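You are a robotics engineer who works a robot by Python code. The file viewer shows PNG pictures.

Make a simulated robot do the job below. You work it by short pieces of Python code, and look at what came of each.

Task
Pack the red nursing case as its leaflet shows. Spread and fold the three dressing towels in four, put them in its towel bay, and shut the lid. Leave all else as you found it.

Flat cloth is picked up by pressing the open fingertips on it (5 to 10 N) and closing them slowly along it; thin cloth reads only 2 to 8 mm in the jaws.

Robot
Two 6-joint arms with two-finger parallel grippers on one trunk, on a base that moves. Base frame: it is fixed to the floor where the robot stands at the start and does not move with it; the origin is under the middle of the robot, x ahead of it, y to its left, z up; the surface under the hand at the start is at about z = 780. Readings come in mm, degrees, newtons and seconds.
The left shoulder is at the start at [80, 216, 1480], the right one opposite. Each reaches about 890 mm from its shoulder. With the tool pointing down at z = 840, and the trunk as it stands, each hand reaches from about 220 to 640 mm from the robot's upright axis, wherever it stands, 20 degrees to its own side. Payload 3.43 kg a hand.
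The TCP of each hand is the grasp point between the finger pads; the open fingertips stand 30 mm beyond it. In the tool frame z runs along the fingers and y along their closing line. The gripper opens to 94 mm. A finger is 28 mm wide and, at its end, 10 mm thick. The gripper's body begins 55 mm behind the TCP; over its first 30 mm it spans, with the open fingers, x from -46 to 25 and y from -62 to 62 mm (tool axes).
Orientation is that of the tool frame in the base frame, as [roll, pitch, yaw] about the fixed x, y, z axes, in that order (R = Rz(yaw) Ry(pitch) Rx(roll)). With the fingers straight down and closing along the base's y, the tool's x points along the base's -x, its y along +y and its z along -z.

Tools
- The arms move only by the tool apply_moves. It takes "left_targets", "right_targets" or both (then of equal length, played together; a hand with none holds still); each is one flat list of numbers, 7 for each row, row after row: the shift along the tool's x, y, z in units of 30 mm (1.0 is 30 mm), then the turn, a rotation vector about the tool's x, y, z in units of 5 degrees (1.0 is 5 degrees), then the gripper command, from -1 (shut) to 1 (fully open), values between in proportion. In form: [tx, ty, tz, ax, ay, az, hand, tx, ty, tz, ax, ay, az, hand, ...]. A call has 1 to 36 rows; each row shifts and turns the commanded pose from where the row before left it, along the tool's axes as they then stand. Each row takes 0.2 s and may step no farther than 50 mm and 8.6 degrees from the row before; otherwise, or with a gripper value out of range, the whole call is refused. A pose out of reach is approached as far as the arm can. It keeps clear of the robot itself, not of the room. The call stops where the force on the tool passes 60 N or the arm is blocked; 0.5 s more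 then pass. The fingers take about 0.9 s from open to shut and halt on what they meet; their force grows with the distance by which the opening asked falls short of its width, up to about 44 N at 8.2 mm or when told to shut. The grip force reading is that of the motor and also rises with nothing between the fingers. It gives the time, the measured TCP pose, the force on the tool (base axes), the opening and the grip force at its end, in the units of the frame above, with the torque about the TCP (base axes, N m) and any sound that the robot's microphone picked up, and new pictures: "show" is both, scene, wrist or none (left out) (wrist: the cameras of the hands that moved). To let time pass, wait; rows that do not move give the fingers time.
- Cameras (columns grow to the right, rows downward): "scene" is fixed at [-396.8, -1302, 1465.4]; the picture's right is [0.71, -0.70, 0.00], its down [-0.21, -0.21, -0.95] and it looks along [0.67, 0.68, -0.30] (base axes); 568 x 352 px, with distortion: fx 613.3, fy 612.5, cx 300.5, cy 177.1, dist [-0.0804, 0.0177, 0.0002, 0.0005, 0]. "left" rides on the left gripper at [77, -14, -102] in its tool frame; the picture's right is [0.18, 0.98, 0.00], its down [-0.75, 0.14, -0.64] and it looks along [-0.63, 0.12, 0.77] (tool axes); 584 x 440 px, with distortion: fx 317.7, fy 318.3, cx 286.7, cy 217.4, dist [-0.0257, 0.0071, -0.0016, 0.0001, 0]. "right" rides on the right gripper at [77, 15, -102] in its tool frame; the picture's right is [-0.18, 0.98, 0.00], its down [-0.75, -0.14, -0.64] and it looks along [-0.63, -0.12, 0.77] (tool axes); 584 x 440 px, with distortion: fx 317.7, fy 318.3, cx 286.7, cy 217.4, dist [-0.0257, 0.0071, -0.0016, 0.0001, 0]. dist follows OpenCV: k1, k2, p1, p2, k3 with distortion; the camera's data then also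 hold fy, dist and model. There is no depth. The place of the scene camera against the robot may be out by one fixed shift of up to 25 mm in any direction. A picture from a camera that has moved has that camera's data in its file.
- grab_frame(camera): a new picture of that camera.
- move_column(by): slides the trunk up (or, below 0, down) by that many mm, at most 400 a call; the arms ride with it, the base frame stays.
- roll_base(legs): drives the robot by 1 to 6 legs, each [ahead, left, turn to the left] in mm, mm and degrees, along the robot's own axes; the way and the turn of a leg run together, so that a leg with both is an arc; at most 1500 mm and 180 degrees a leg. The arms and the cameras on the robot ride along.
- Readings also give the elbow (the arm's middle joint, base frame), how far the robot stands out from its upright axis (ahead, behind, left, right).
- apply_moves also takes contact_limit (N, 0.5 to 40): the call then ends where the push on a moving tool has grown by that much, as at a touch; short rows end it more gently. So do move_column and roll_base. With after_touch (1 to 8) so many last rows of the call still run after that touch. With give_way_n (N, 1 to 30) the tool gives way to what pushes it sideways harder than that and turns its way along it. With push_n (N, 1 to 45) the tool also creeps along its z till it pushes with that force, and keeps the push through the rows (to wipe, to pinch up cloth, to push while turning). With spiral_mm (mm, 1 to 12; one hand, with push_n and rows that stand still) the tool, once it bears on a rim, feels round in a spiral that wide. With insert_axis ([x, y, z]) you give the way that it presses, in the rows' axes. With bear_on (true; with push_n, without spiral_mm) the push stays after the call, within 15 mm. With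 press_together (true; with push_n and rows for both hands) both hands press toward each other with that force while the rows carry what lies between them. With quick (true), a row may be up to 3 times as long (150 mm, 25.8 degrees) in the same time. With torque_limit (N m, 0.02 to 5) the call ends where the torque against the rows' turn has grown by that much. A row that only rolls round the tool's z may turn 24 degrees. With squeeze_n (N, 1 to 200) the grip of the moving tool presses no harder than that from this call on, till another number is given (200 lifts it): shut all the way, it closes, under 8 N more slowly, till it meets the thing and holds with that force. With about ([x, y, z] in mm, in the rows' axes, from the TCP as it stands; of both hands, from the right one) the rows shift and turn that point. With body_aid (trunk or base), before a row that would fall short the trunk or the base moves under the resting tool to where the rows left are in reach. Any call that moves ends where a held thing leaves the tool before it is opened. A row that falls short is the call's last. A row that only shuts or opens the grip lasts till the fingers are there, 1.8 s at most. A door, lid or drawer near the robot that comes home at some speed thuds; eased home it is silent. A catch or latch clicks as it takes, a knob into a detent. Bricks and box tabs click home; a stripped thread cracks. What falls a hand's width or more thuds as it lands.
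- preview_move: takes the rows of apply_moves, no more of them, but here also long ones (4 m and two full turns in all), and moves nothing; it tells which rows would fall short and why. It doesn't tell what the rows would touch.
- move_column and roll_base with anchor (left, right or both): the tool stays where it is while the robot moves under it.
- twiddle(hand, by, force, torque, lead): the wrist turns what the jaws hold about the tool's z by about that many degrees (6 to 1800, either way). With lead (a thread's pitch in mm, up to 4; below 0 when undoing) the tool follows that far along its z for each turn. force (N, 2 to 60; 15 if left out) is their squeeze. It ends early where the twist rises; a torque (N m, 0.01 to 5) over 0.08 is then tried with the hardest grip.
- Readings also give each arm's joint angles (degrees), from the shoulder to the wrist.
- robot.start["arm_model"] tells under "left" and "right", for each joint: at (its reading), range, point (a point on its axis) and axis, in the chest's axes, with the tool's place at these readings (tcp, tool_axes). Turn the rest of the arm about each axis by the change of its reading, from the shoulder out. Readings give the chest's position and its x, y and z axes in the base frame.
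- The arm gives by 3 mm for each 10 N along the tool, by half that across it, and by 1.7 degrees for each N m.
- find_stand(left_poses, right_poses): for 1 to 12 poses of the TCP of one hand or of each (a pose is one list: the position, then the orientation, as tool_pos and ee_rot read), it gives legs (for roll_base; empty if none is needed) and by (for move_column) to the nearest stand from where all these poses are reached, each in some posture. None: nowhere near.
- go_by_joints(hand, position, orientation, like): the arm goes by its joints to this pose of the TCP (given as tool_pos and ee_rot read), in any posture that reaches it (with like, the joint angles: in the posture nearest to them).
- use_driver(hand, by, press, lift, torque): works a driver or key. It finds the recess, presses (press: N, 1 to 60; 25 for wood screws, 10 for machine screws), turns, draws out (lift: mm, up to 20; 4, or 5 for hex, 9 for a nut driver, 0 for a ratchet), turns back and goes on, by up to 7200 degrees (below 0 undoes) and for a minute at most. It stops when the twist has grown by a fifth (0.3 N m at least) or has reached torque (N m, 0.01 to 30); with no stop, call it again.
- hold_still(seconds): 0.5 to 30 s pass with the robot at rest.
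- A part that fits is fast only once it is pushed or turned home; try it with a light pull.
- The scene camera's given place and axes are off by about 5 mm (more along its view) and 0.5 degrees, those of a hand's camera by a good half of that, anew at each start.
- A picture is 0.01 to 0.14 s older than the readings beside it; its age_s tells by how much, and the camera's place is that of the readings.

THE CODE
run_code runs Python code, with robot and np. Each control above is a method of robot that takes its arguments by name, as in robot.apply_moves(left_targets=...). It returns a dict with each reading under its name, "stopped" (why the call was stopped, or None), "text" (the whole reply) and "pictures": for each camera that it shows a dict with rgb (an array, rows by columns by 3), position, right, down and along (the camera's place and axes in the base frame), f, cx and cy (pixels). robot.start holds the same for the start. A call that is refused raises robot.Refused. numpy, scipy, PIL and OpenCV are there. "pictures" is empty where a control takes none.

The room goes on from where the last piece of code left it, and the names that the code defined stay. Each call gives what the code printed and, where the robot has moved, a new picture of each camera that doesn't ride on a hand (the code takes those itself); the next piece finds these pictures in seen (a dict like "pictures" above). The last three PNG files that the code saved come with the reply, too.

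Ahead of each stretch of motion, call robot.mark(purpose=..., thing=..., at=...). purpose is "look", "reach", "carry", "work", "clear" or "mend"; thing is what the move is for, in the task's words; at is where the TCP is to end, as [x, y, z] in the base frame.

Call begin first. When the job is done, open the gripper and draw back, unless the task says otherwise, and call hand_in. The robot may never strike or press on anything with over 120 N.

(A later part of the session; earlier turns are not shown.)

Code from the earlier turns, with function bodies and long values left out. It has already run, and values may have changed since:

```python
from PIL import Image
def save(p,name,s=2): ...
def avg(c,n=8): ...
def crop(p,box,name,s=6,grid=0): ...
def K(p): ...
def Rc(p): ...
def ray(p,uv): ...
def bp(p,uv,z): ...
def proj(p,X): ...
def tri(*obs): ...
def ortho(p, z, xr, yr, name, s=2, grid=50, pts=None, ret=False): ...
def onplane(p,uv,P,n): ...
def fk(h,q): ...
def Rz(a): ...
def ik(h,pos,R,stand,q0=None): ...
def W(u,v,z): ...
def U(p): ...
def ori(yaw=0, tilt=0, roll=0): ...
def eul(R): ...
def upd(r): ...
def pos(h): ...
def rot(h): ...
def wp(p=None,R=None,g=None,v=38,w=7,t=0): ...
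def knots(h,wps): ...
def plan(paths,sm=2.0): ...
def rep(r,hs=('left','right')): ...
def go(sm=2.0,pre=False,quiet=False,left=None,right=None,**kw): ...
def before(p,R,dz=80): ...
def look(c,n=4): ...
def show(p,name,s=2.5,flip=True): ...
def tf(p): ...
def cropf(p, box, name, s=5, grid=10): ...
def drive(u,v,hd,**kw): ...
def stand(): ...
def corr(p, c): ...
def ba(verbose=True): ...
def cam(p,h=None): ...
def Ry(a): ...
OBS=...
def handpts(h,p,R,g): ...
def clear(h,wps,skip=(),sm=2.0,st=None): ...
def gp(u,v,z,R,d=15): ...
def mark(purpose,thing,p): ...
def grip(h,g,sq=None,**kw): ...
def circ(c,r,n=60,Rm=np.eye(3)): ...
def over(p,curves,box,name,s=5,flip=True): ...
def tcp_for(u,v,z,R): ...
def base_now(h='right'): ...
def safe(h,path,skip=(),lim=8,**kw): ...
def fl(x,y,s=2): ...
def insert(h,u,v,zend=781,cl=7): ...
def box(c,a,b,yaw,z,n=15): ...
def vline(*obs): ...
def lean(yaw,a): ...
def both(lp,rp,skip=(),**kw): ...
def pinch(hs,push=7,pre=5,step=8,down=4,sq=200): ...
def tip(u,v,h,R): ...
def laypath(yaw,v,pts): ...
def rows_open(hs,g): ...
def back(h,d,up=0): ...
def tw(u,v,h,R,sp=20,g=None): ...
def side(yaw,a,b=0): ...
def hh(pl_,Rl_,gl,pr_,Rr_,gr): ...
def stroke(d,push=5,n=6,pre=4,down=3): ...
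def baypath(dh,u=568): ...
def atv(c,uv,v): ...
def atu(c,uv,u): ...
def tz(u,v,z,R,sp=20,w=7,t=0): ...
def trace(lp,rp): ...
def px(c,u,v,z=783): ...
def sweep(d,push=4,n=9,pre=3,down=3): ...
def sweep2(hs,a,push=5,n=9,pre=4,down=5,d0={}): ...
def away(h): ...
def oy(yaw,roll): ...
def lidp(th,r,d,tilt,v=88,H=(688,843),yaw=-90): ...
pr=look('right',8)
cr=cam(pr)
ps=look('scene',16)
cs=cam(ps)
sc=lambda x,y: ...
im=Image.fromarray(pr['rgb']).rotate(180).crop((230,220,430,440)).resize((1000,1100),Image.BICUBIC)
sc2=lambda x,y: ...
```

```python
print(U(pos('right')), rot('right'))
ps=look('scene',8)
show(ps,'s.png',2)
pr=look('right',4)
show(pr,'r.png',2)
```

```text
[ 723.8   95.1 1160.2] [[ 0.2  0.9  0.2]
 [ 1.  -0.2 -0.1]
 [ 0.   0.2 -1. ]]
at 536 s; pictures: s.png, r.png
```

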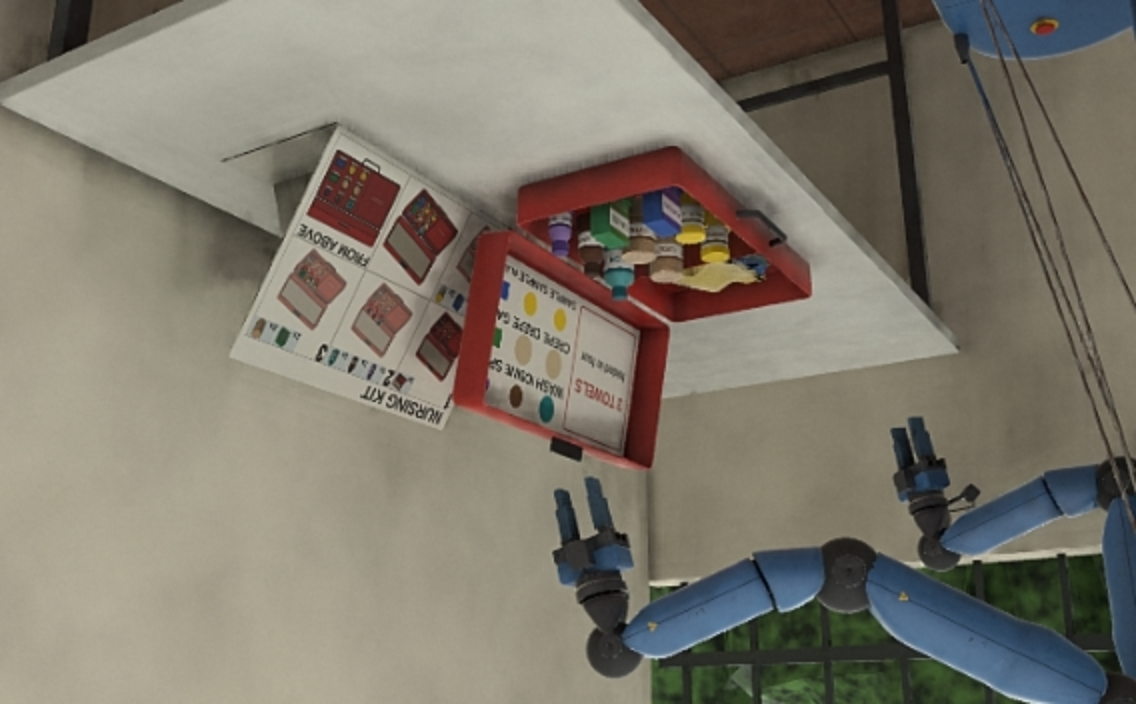

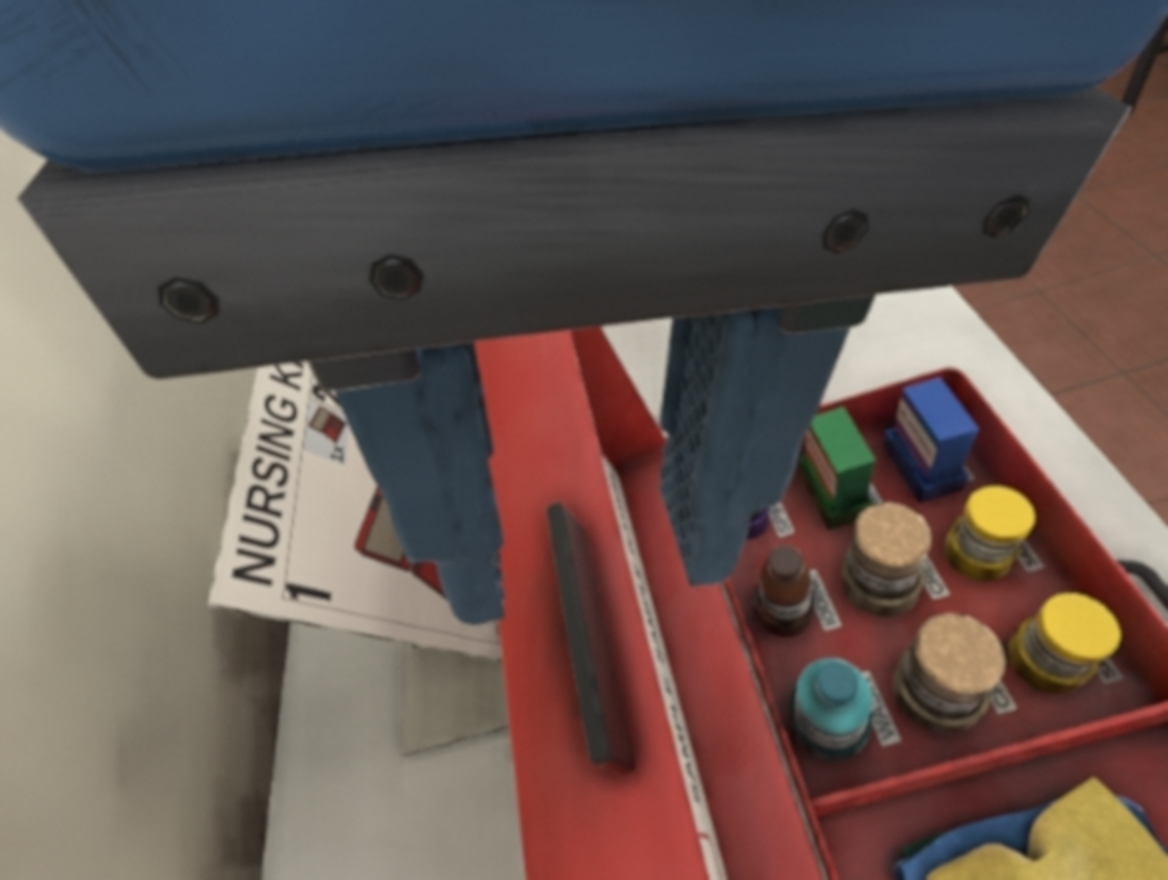

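```python
Hh=(686,842)
def L(th,r,d,tilt,**k): 
    p,R=lidp(th,r,d,tilt,v=92,H=Hh);return wp(p,R,**k)
desc=[L(100.2,268,15,6,g=30,v=22),L(100.2,243,15,4,g=24,v=12)]
arc=[L(th,243,15,ti,g=18,v=22,w=4) for th,ti in((95,7),(88,12),(80,17),(70,24),(60,31),(50,38),(40,45),(30,52),(20,59),(10,66),(0,72))]
for w in desc+arc: print(U(w['p']))
clear('right',desc+arc,('lid','latch'))
go(pre=True,right=desc+arc)
print({k:(np.round(v[0]),np.round(v[2])) for k,v in OBS.items()})
```

```text
[ 745.1   92.  1132.9]
[ 741.7   92.  1108.4]
[ 718.5   92.  1112.5]
[ 686.3   92.  1114.7]
[ 649.8   92.  1112.6]
[ 604.8   92.  1102.9]
[ 562.    92.  1085.7]
[ 522.8   92.  1061.4]
[ 488.3   92.  1030.9]
[459.4  92.  995. ]
[437.1  92.  954.7]
[421.9  92.  911.2]
[414.5  92.  866.3]
right 27 rows; ik err 0.0 {'caseF': (13, 26, 0), 'div': (18, 26, 2), 'sA': (35, 26, 20)} q [ 62.8  -7.2   0.   73.8  82.4 -59.  -17. ]
27 every row is in reach
{'leaflet': (array([ 840., -192.,  911.]), array([  4., 208., 150.])), 'lid': (array([735.,  88., 951.]), array([ 27., 232., 114.])), 'latch': (array([ 740.,   88., 1075.]), array([ 8., 32., 16.])), 'wall': (array([1190.,    0., 1000.]), array([ 100., 2000., 1000.])), 'caseF': (array([456.,  90., 812.]), array([  4., 232.,  31.])), 'caseB': (array([681.,  90., 812.]), array([  4., 232.,  31.])), 'caseL': (array([568., 321., 812.]), array([116.,   4.,  31.])), 'div': (array([568., 122., 812.]), array([116.,   4.,  31.]))}
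at 536 s; pictures: scene
```

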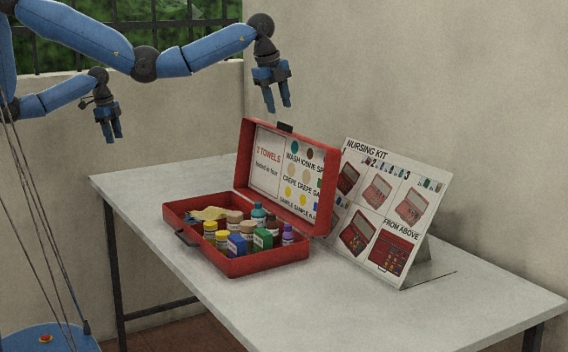

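```python
mark('reach','lid',desc[-1]['p'])
r=go(right=desc)
pr=look('right',4);show(pr,'r.png',2)
crop(look('scene',8),(220,70,340,170),'c.png',8)
```

```text
t 537.7 stopped: None
  right uvz [ 740.3   92.8 1108.5] yaw/tilt/roll [-90.2   0.3   3.8] F [ 0.4 -0.1  1.5] gap 23.5 gf 0.1
  > right joints allow a turn about the tool's z of: [0.0, 0.0]
at 538 s; pictures: scene, r.png, c.png
```

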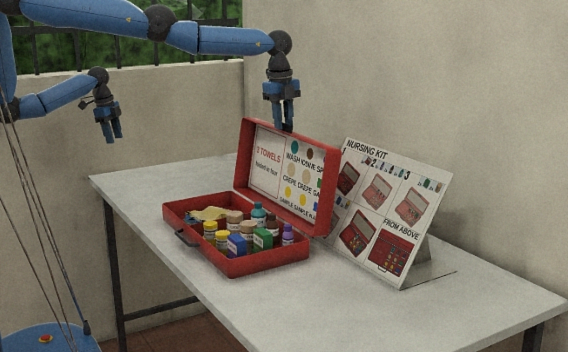

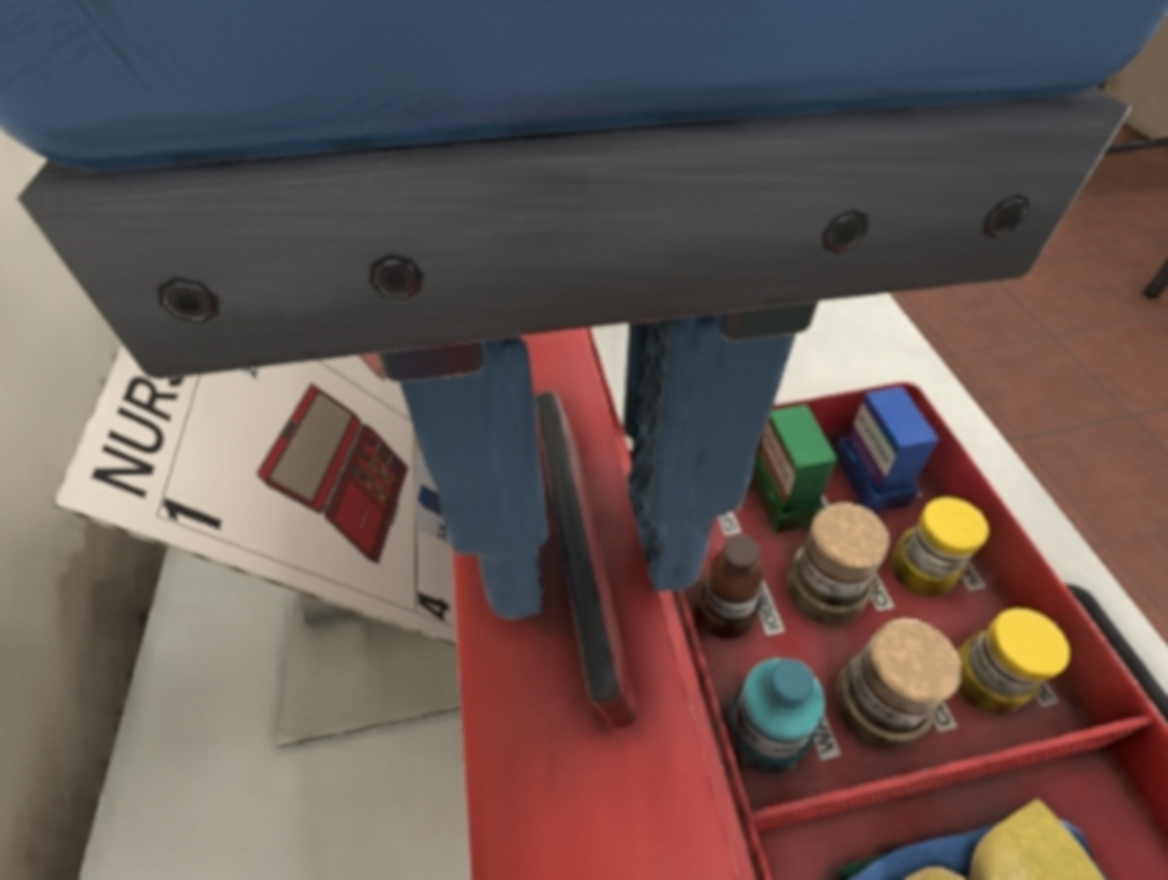

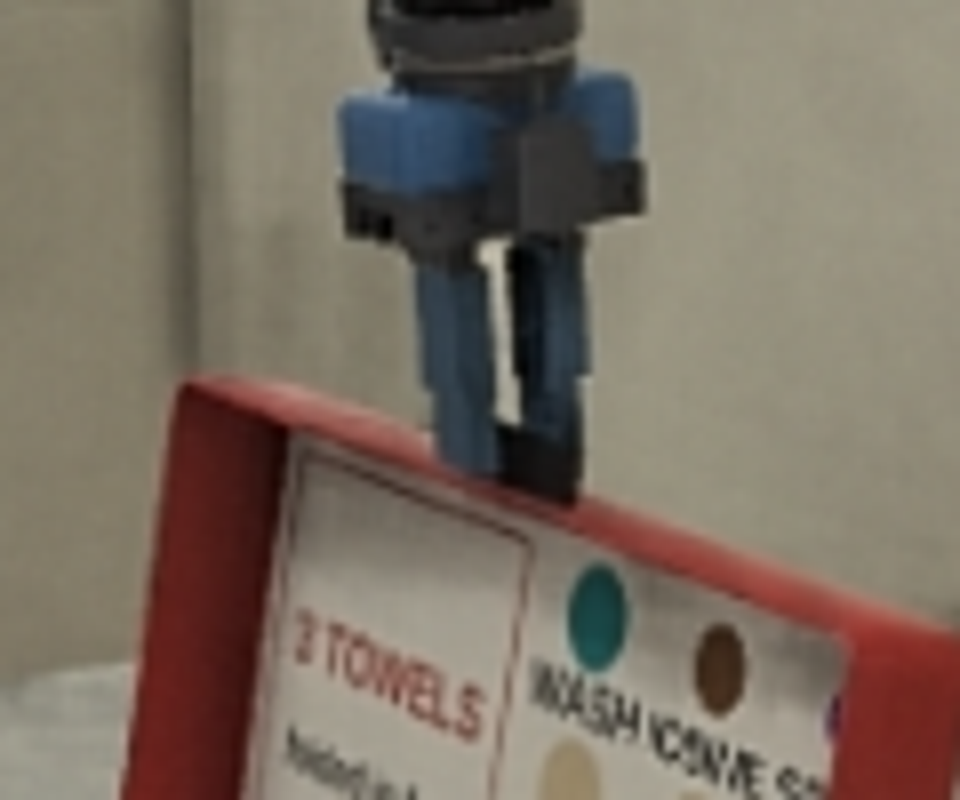

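```python
arc=[L(th,242,15,ti,g=18,v=20,w=4) for th,ti in((95,7),(88,12),(80,17),(70,24),(60,31),(52,37))]
mark('work','lid',arc[-1]['p'])
r=go(right=arc)
print(r['text'][-700:])
pr=look('right',4);show(pr,'r.png',2)
crop(look('scene',8),(140,80,340,280),'c.png',5)
```

```text
t 540.6 stopped: None
  right uvz [ 532.5   90.6 1064.9] yaw/tilt/roll [-89.8  -0.2  37.2] F [ 0.4 -0.9  1.3] gap 18.5 gf 0.1
  > right joints allow a turn about the tool's z of: [110.0, -230.0]
t angles: [5.1, -6.9, 0.0, 116.6, 1.0, -100.0, -54.8]
left_elbow: [259.0, 724.0, 1090.0]
right_tool_pos: [539.5, -26.8, 1064.9]
right_ee_rot: [142.8, -0.2, 77.7]
right_contact_force: [0.2, -1.0, 1.3]
right_wrist_torque: [0.09, 0.11, 0.16]
right_finger_gap: 18.5
right_grasp_force: 0.1
right_joint angles: [38.2, 9.7, 0.0, 110.0, 22.3, -89.1, 57.3]
right_elbow: [232.0, 227.0, 1103.0]
right joints allow a turn about the tool's z of: [110.0, -230.0]
trunk travel left (down, up): [-785.0, 55.0]
robot x, y, heading: [139.5, 530.0, -13.0]
stands out: [540.0, 370.0, 360.0, 510.0]
chest position: [140.2, 530.6, 1454.3]
chest axes: [[0.9757, -0.2191, -0.0001], [0.2191, 0.9757, 0.0], [0.0001, 0.0, 1.0]]
at 541 s; pictures: scene, r.png, c.png
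```

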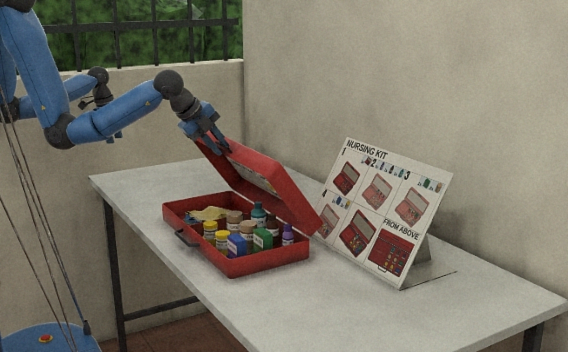

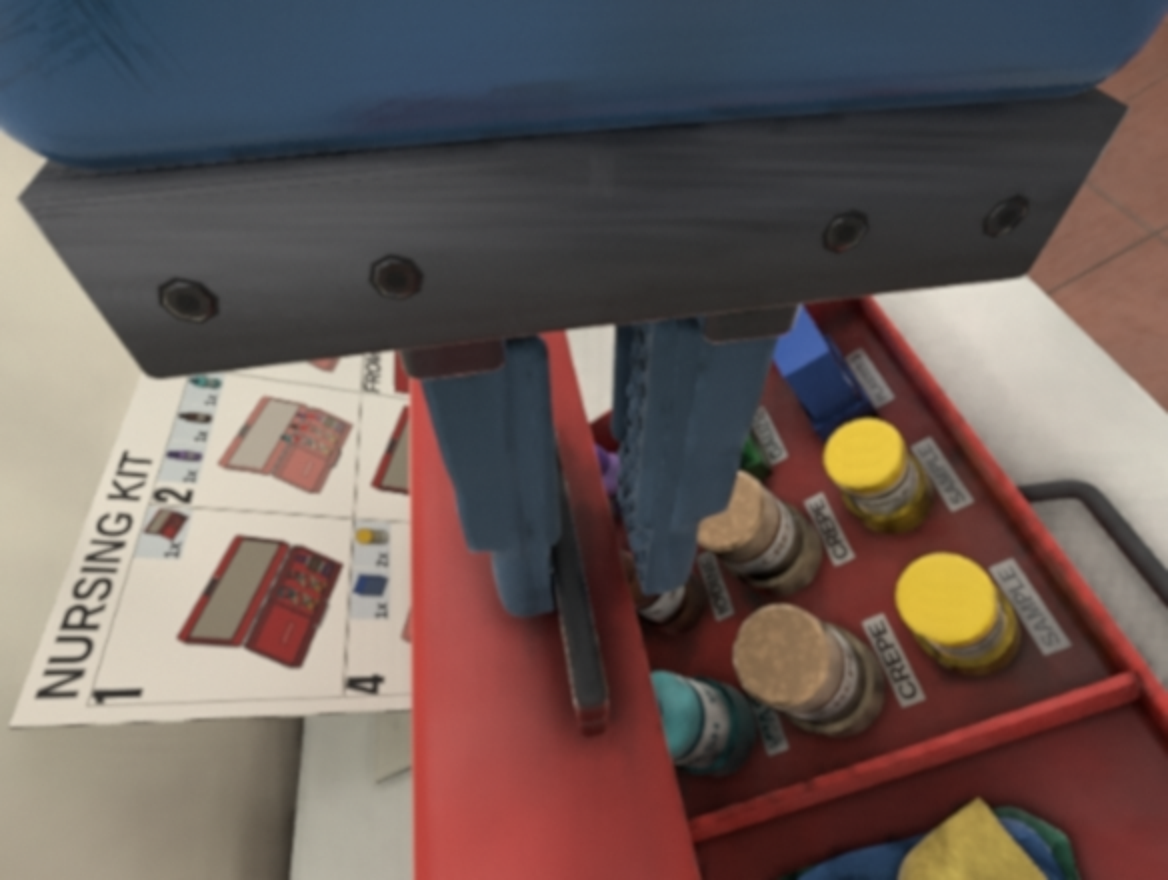

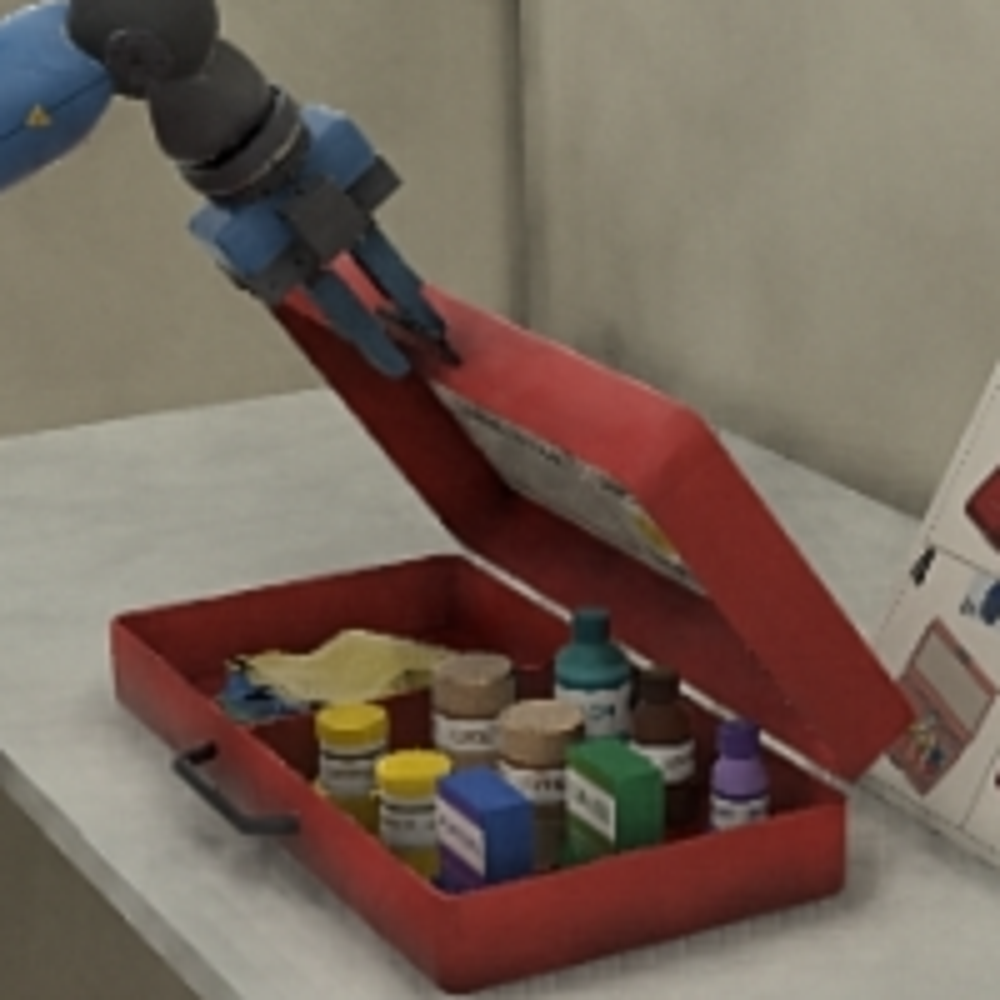

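```python
arc=[L(th,243,15,ti,g=18,v=v_,w=4) for th,ti,v_ in((44,43,20),(35,50,20),(25,57,20),(15,64,18),(6,70,12))]
mark('work','lid',arc[-1]['p'])
r=safe('right',arc,('lid','latch'))
pr=look('right',4);show(pr,'r.png',2)
crop(look('scene',8),(140,130,340,290),'c.png',6)
```

```text
right 15 rows; ik err 0.0 {'caseF': (24, 14, 1), 'div': (27, 14, 3), 'sA': (40, 14, 1)} q [ 61.8  -9.4   0.   82.4  76.5 -58.8  -8.2]
15 every row is in reach
t 543.9 stopped: None
  right uvz [417.7  92.  893.1] yaw/tilt/roll [-90.2   0.   69.9] F [ 0.4  0.3 -1.5] gap 18.5 gf 0.9
  > right joints allow a turn about the tool's z of: [180.0, -160.0]
at 544 s; pictures: scene, r.png, c.png
```

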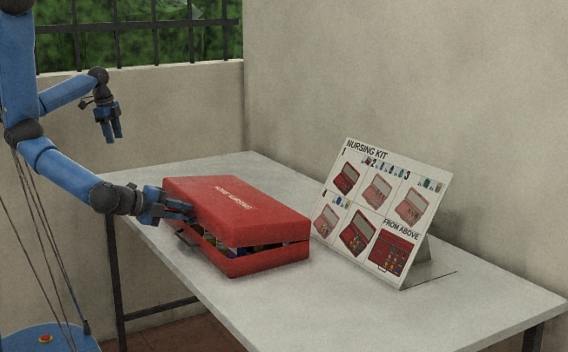

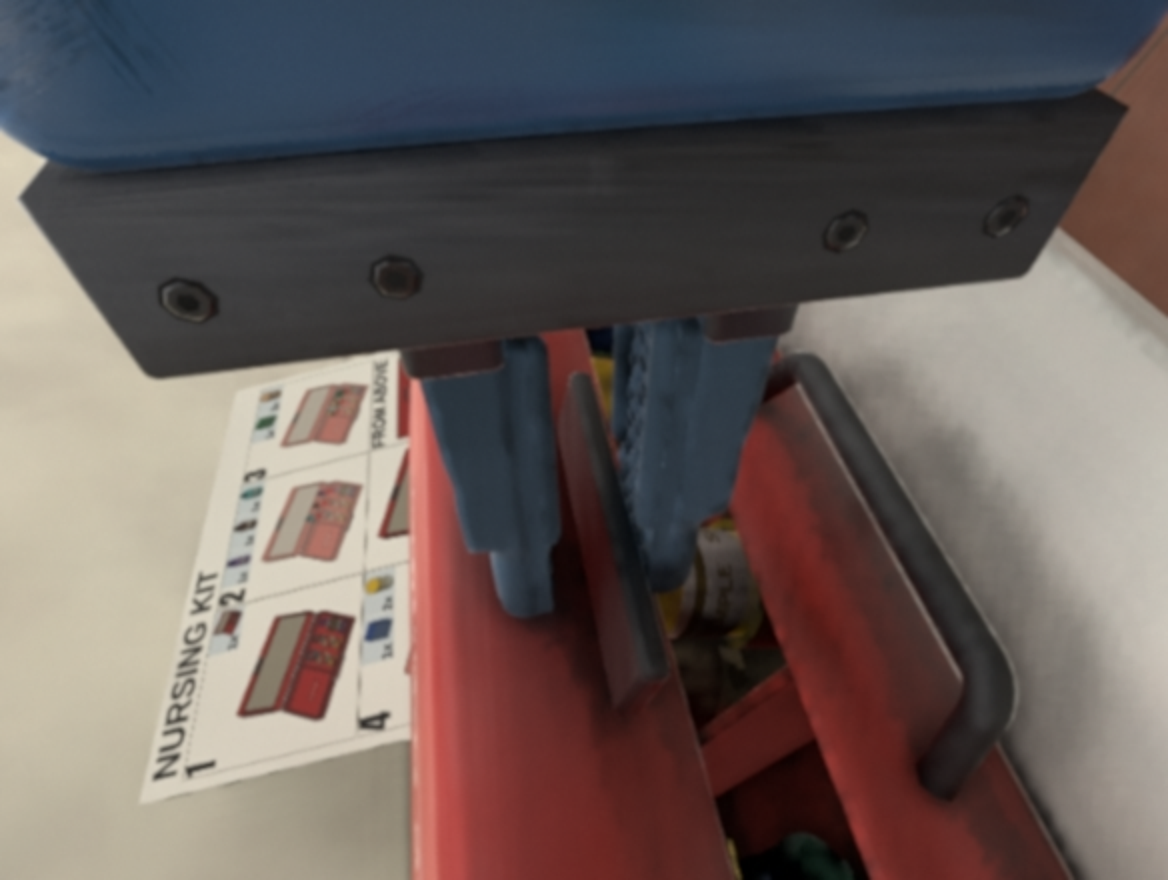

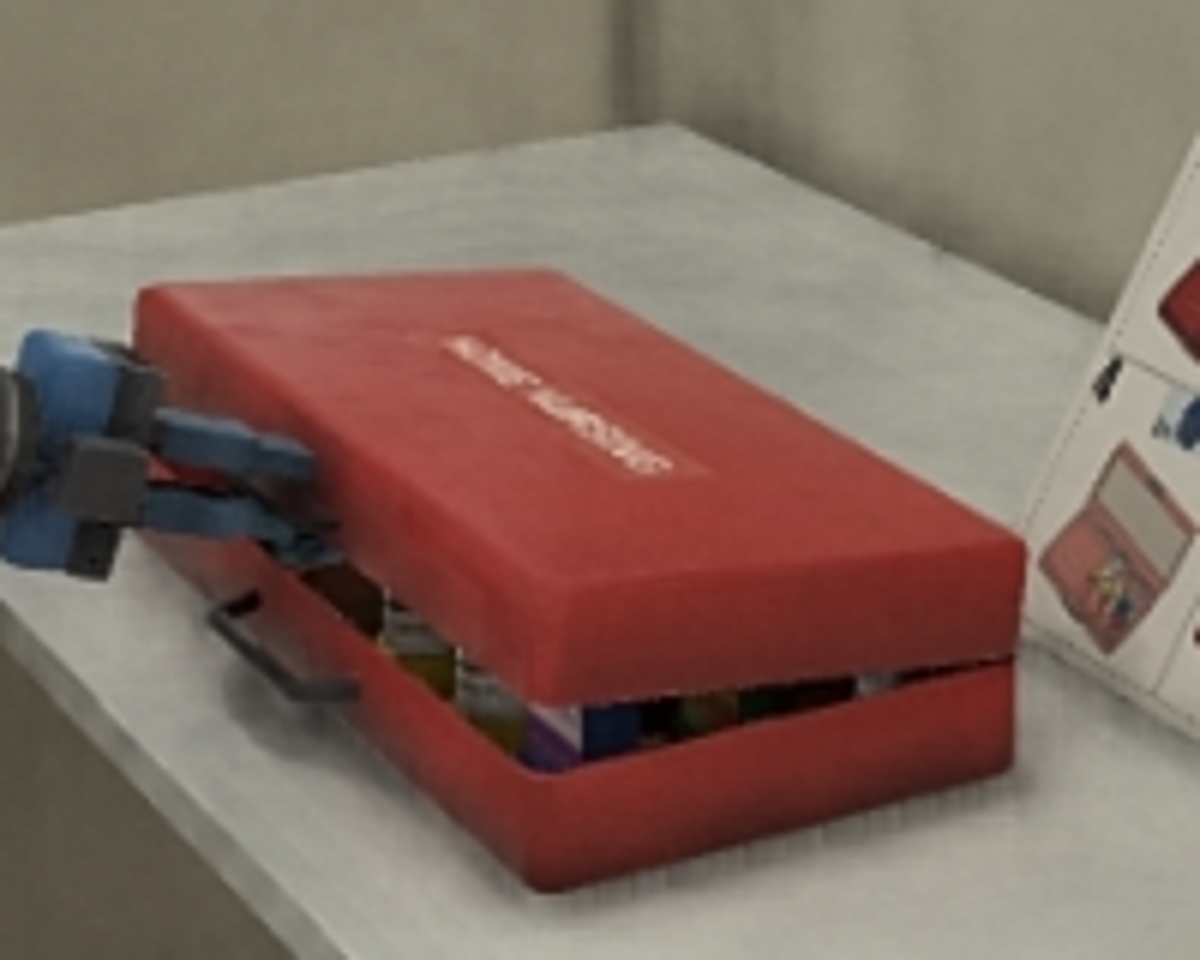

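```python
arc=[L(th,243,15,ti,g=18,v=4,w=4) for th,ti in((1,71),(-4,71))]
mark('work','lid',arc[-1]['p'])
r=go(right=arc,contact_limit=10)
print([l for l in r['text'].split('\n') if 'sound' in l.lower() or 'click' in l.lower() or 'hear' in l.lower()]);print(r['text'][:400])
pr=look('right',4);show(pr,'r.png',2)
crop(look('scene',8),(140,130,340,290),'c.png',6)
```

```text
t 546.7 stopped: stopped in row 12 (right hand): the force on the tool changed by as much as was asked; the commanded pose now lies on the row's line, as far along as the tool got
  right uvz [412.4  92.  859.8] yaw/tilt/roll [-89.7  -0.2  71.2] F [-1.6 -0.2 -1.7] gap 18.0 gf 0.1
  > right joints allow a turn about the tool's z of: [190.0, -150.0]
  > heard: click
  > stopped in row 12 (right hand): the force on the tool changed by as much as was asked; the commanded pose now lies on the row's line, as far along as the tool got
['heard: click']
time: 546.7
left_tool_pos: [601.3, 675.5, 960.3]
left_ee_rot: [172.6, 6.3, 117.0]
left_contact_force: [0.7, -0.3, -1.7]
left_wrist_torque: [0.0, 0.1, -0.16]
left_finger_gap: 43.2
left_grasp_force: 0.0
left_joint angles: [5.1, -6.9, 0.0, 116.6, 0.9, -100.1, -54.8]
left_elbow: [259.0, 724.0, 1090.0]
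right_tool_pos: [422.5, 0.6, 859.8]
right_ee_rot: [108.8, -0.2, 77.8]
right_contact_force: [-1.6, 0.1
at 547 s; pictures: scene, r.png, c.png
```

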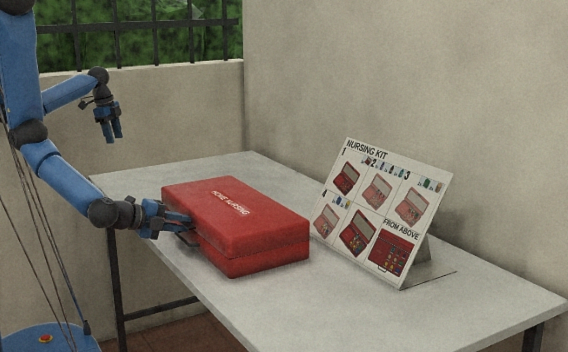

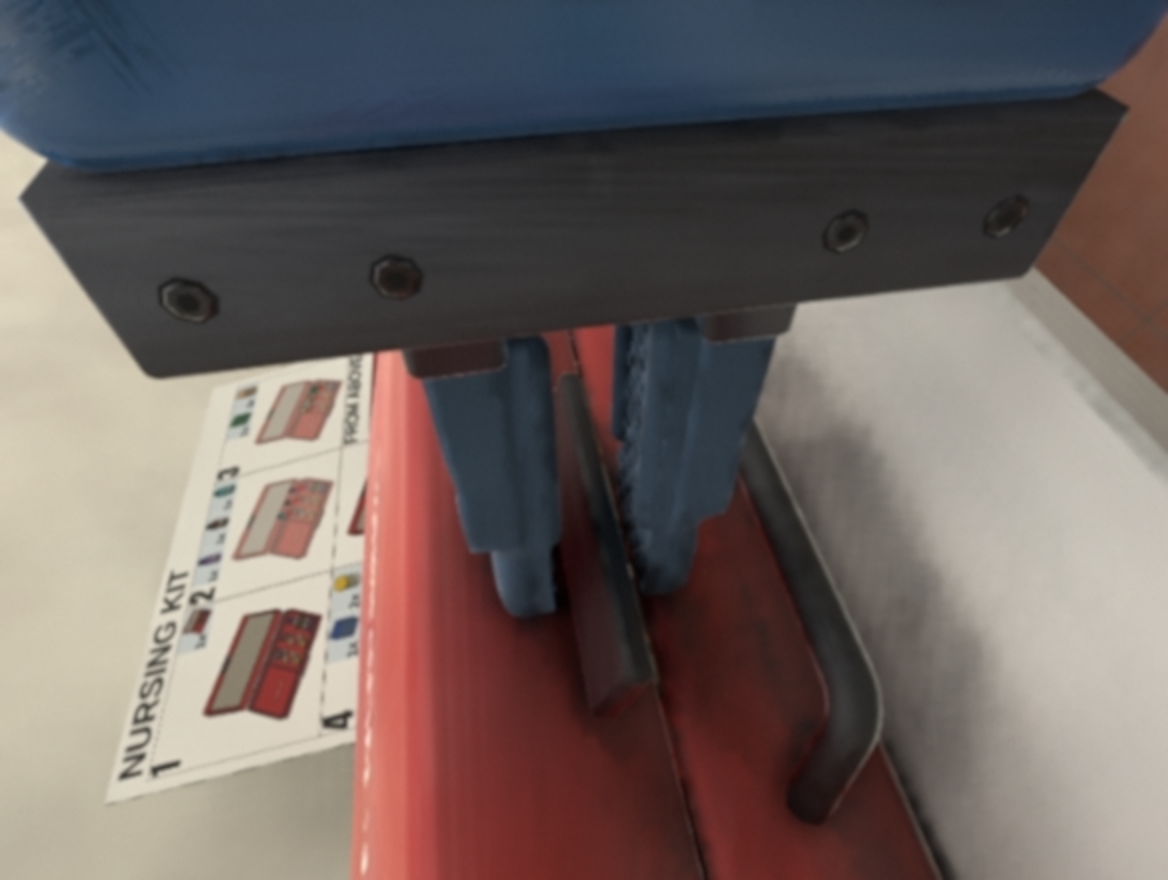

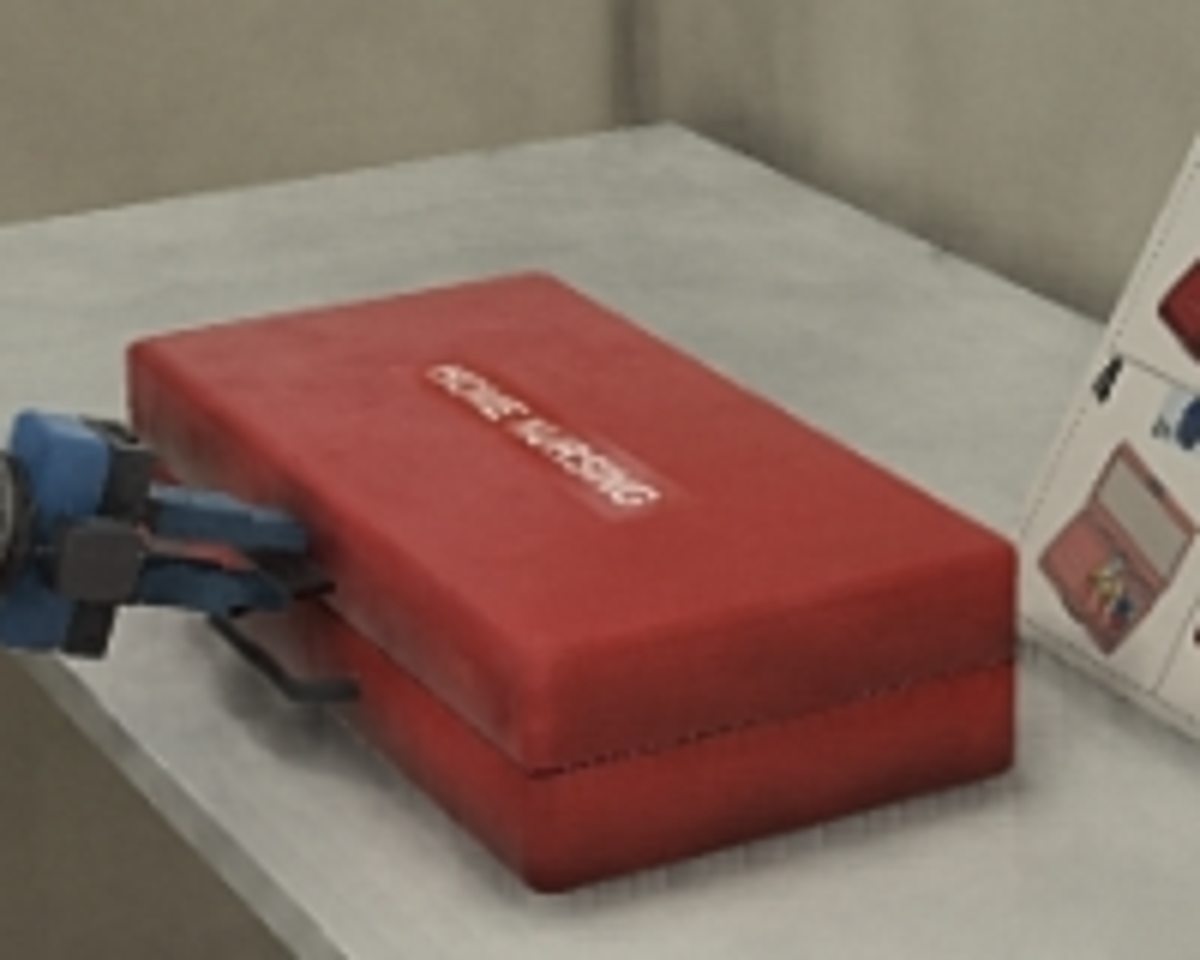

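```python
p0=pos('right');tgt=p0+[0,0,-7]
before=look('scene',8)
mark('work','lid',tgt)
r=go(right=[wp(tgt,rot('right'),18,v=2)],contact_limit=12)
pr=look('right',4);show(pr,'r.png',2)
after=look('scene',8)
crop(after,(140,130,340,290),'c.png',6)
```

```text
t 548.2 stopped: None
  right uvz [412.1  91.9 855.9] yaw/tilt/roll [-89.7   0.2  71.6] F [-4.1  0.9  6.5] gap 18.9 gf 2.4
  > right joints allow a turn about the tool's z of: [190.0, -150.0]
at 548 s; pictures: scene, r.png, c.png
```

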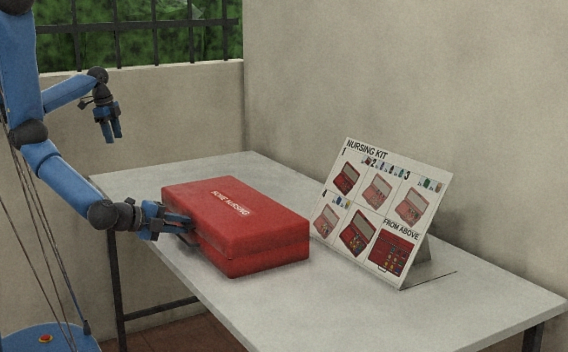

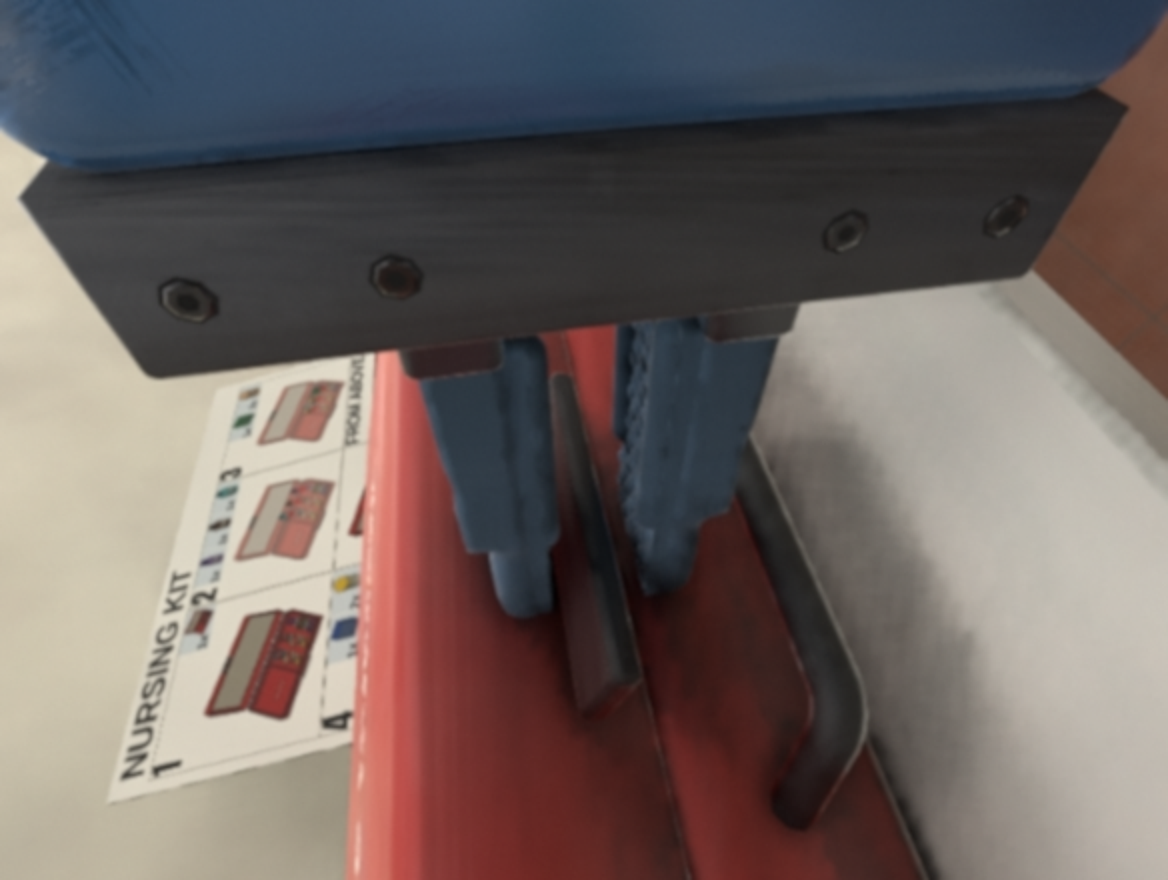

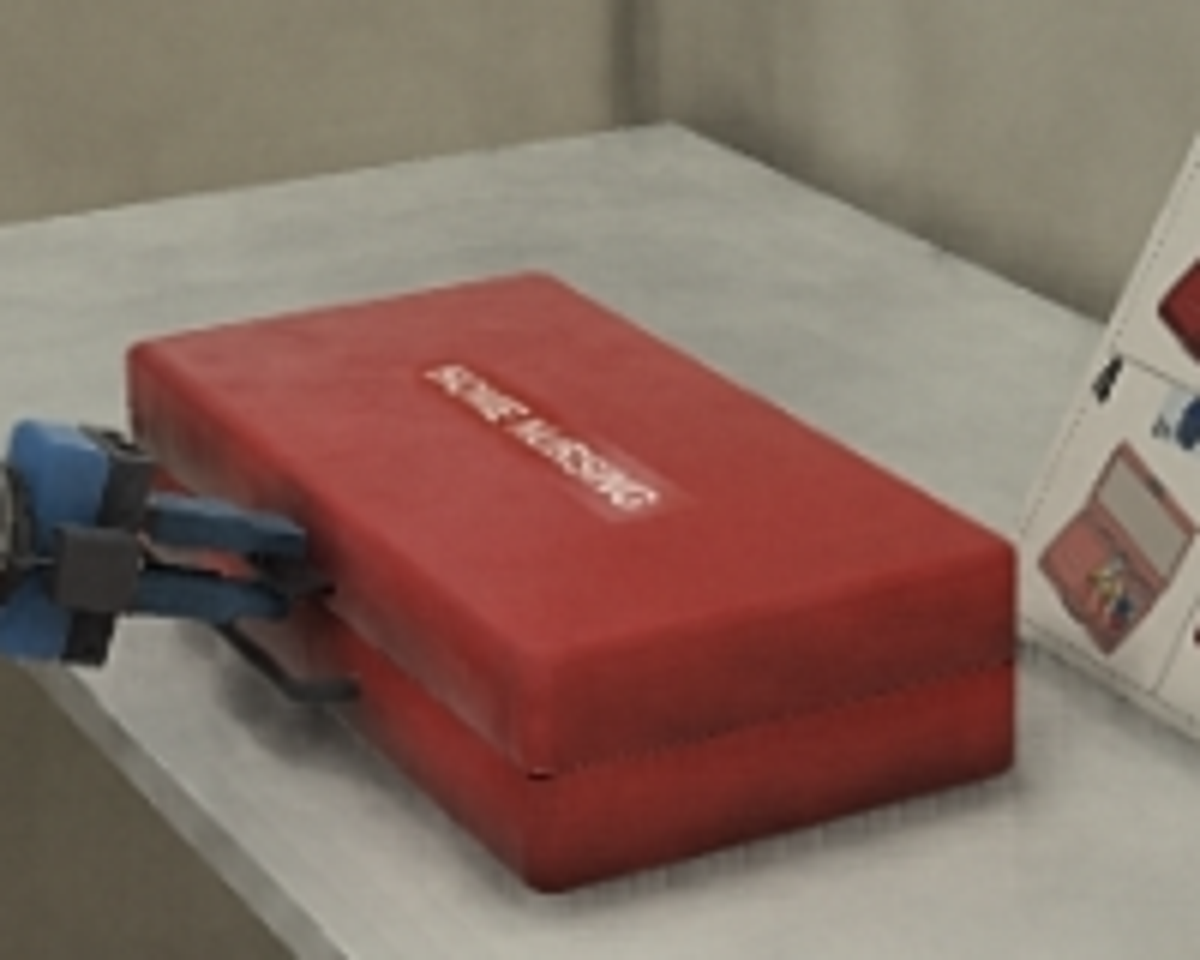

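```python
R0=rot('right')
p1=back('right',28,2)
p2=W(345,100,905)
p3=W(330,120,1000)
path=[wp(p1,R0,20,v=14),wp(p2,lean(-90,64),50,v=28),wp(p3,lean(-90,48),90,v=34)]
clear('right',path,('lid','latch'))
lp=[wp(pos('left'),rot('left'),90)]
t=go(pre=True,right=path,left=lp)
if 'every row is in reach' in t:
    mark('clear','lid',p3)
    r=go(right=path,left=lp)
    print([l for l in r['text'].split('\n') if 'heard' in l])
    pr=look('right',4);show(pr,'r.png',2)
    fin=look('scene',8)
    crop(fin,(140,130,340,290),'c.png',6)
    show(fin,'s.png',2,flip=False)
```

```text
right 9 rows; ik err 0.0 {'caseF': (18, 0, 0), 'div': (21, 0, 2), 'sA': (37, 0, 20)} q [ 69.1 -20.5   0.  123.5  44.4 -84.1  23.3]
9 right hand would fall short: row 5, 6, 7, 8, 9 (row 5: the arm would meet the robot's body; short by 23.0 mm and 3.0 degrees; the last pose is in reach with the trunk moved by -150.0 mm; with body_aid the robot looks for a place from which the rows are in reach)
at 548 s; pictures: scene
```

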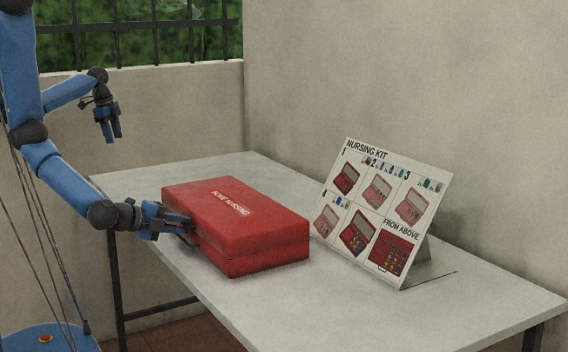

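```python
p1=back('right',28,2)
p2=W(372,82,905)
p3=W(385,55,1010)
path=[wp(p1,R0,20,v=14),wp(p2,lean(-90,63),45,v=26),wp(p3,lean(-90,45),90,v=34)]
clear('right',path,('lid','latch'))
t=go(pre=True,right=path,left=lp)
if 'every row is in reach' in t:
    mark('clear','lid',p3)
    r=go(right=path,left=lp)
    print([l for l in r['text'].split('\n') if 'heard' in l])
    pr=look('right',4);show(pr,'r.png',2)
    fin=look('scene',8)
    crop(fin,(140,130,340,290),'c.png',6)
    show(fin,'s.png',2,flip=False)
```

```text
right 9 rows; ik err 0.0 {'caseF': (18, 0, 0), 'div': (21, 0, 2), 'sA': (37, 0, 20)} q [ 62.5  -6.3   0.  114.6  39.2 -85.3  31.9]
9 every row is in reach
t 550.6 stopped: None
  left uvz [441.  789.7 959.9] yaw/tilt/roll [-50.5   6.3   7.4] F [-0.7  0.8 -1. ] gap 91.0 gf 0.1
  right uvz [ 388.8   54.5 1008.3] yaw/tilt/roll [-90.1  -0.   44.5] F [ 0.9  1.  -0.4] gap 90.4 gf 0.0
  > left joints allow a turn about the tool's z of: [110.0, -220.0]
  > right joints allow a turn about the tool's z of: [140.0, -200.0]
[]
at 551 s; pictures: scene, r.png, c.png, s.png
```

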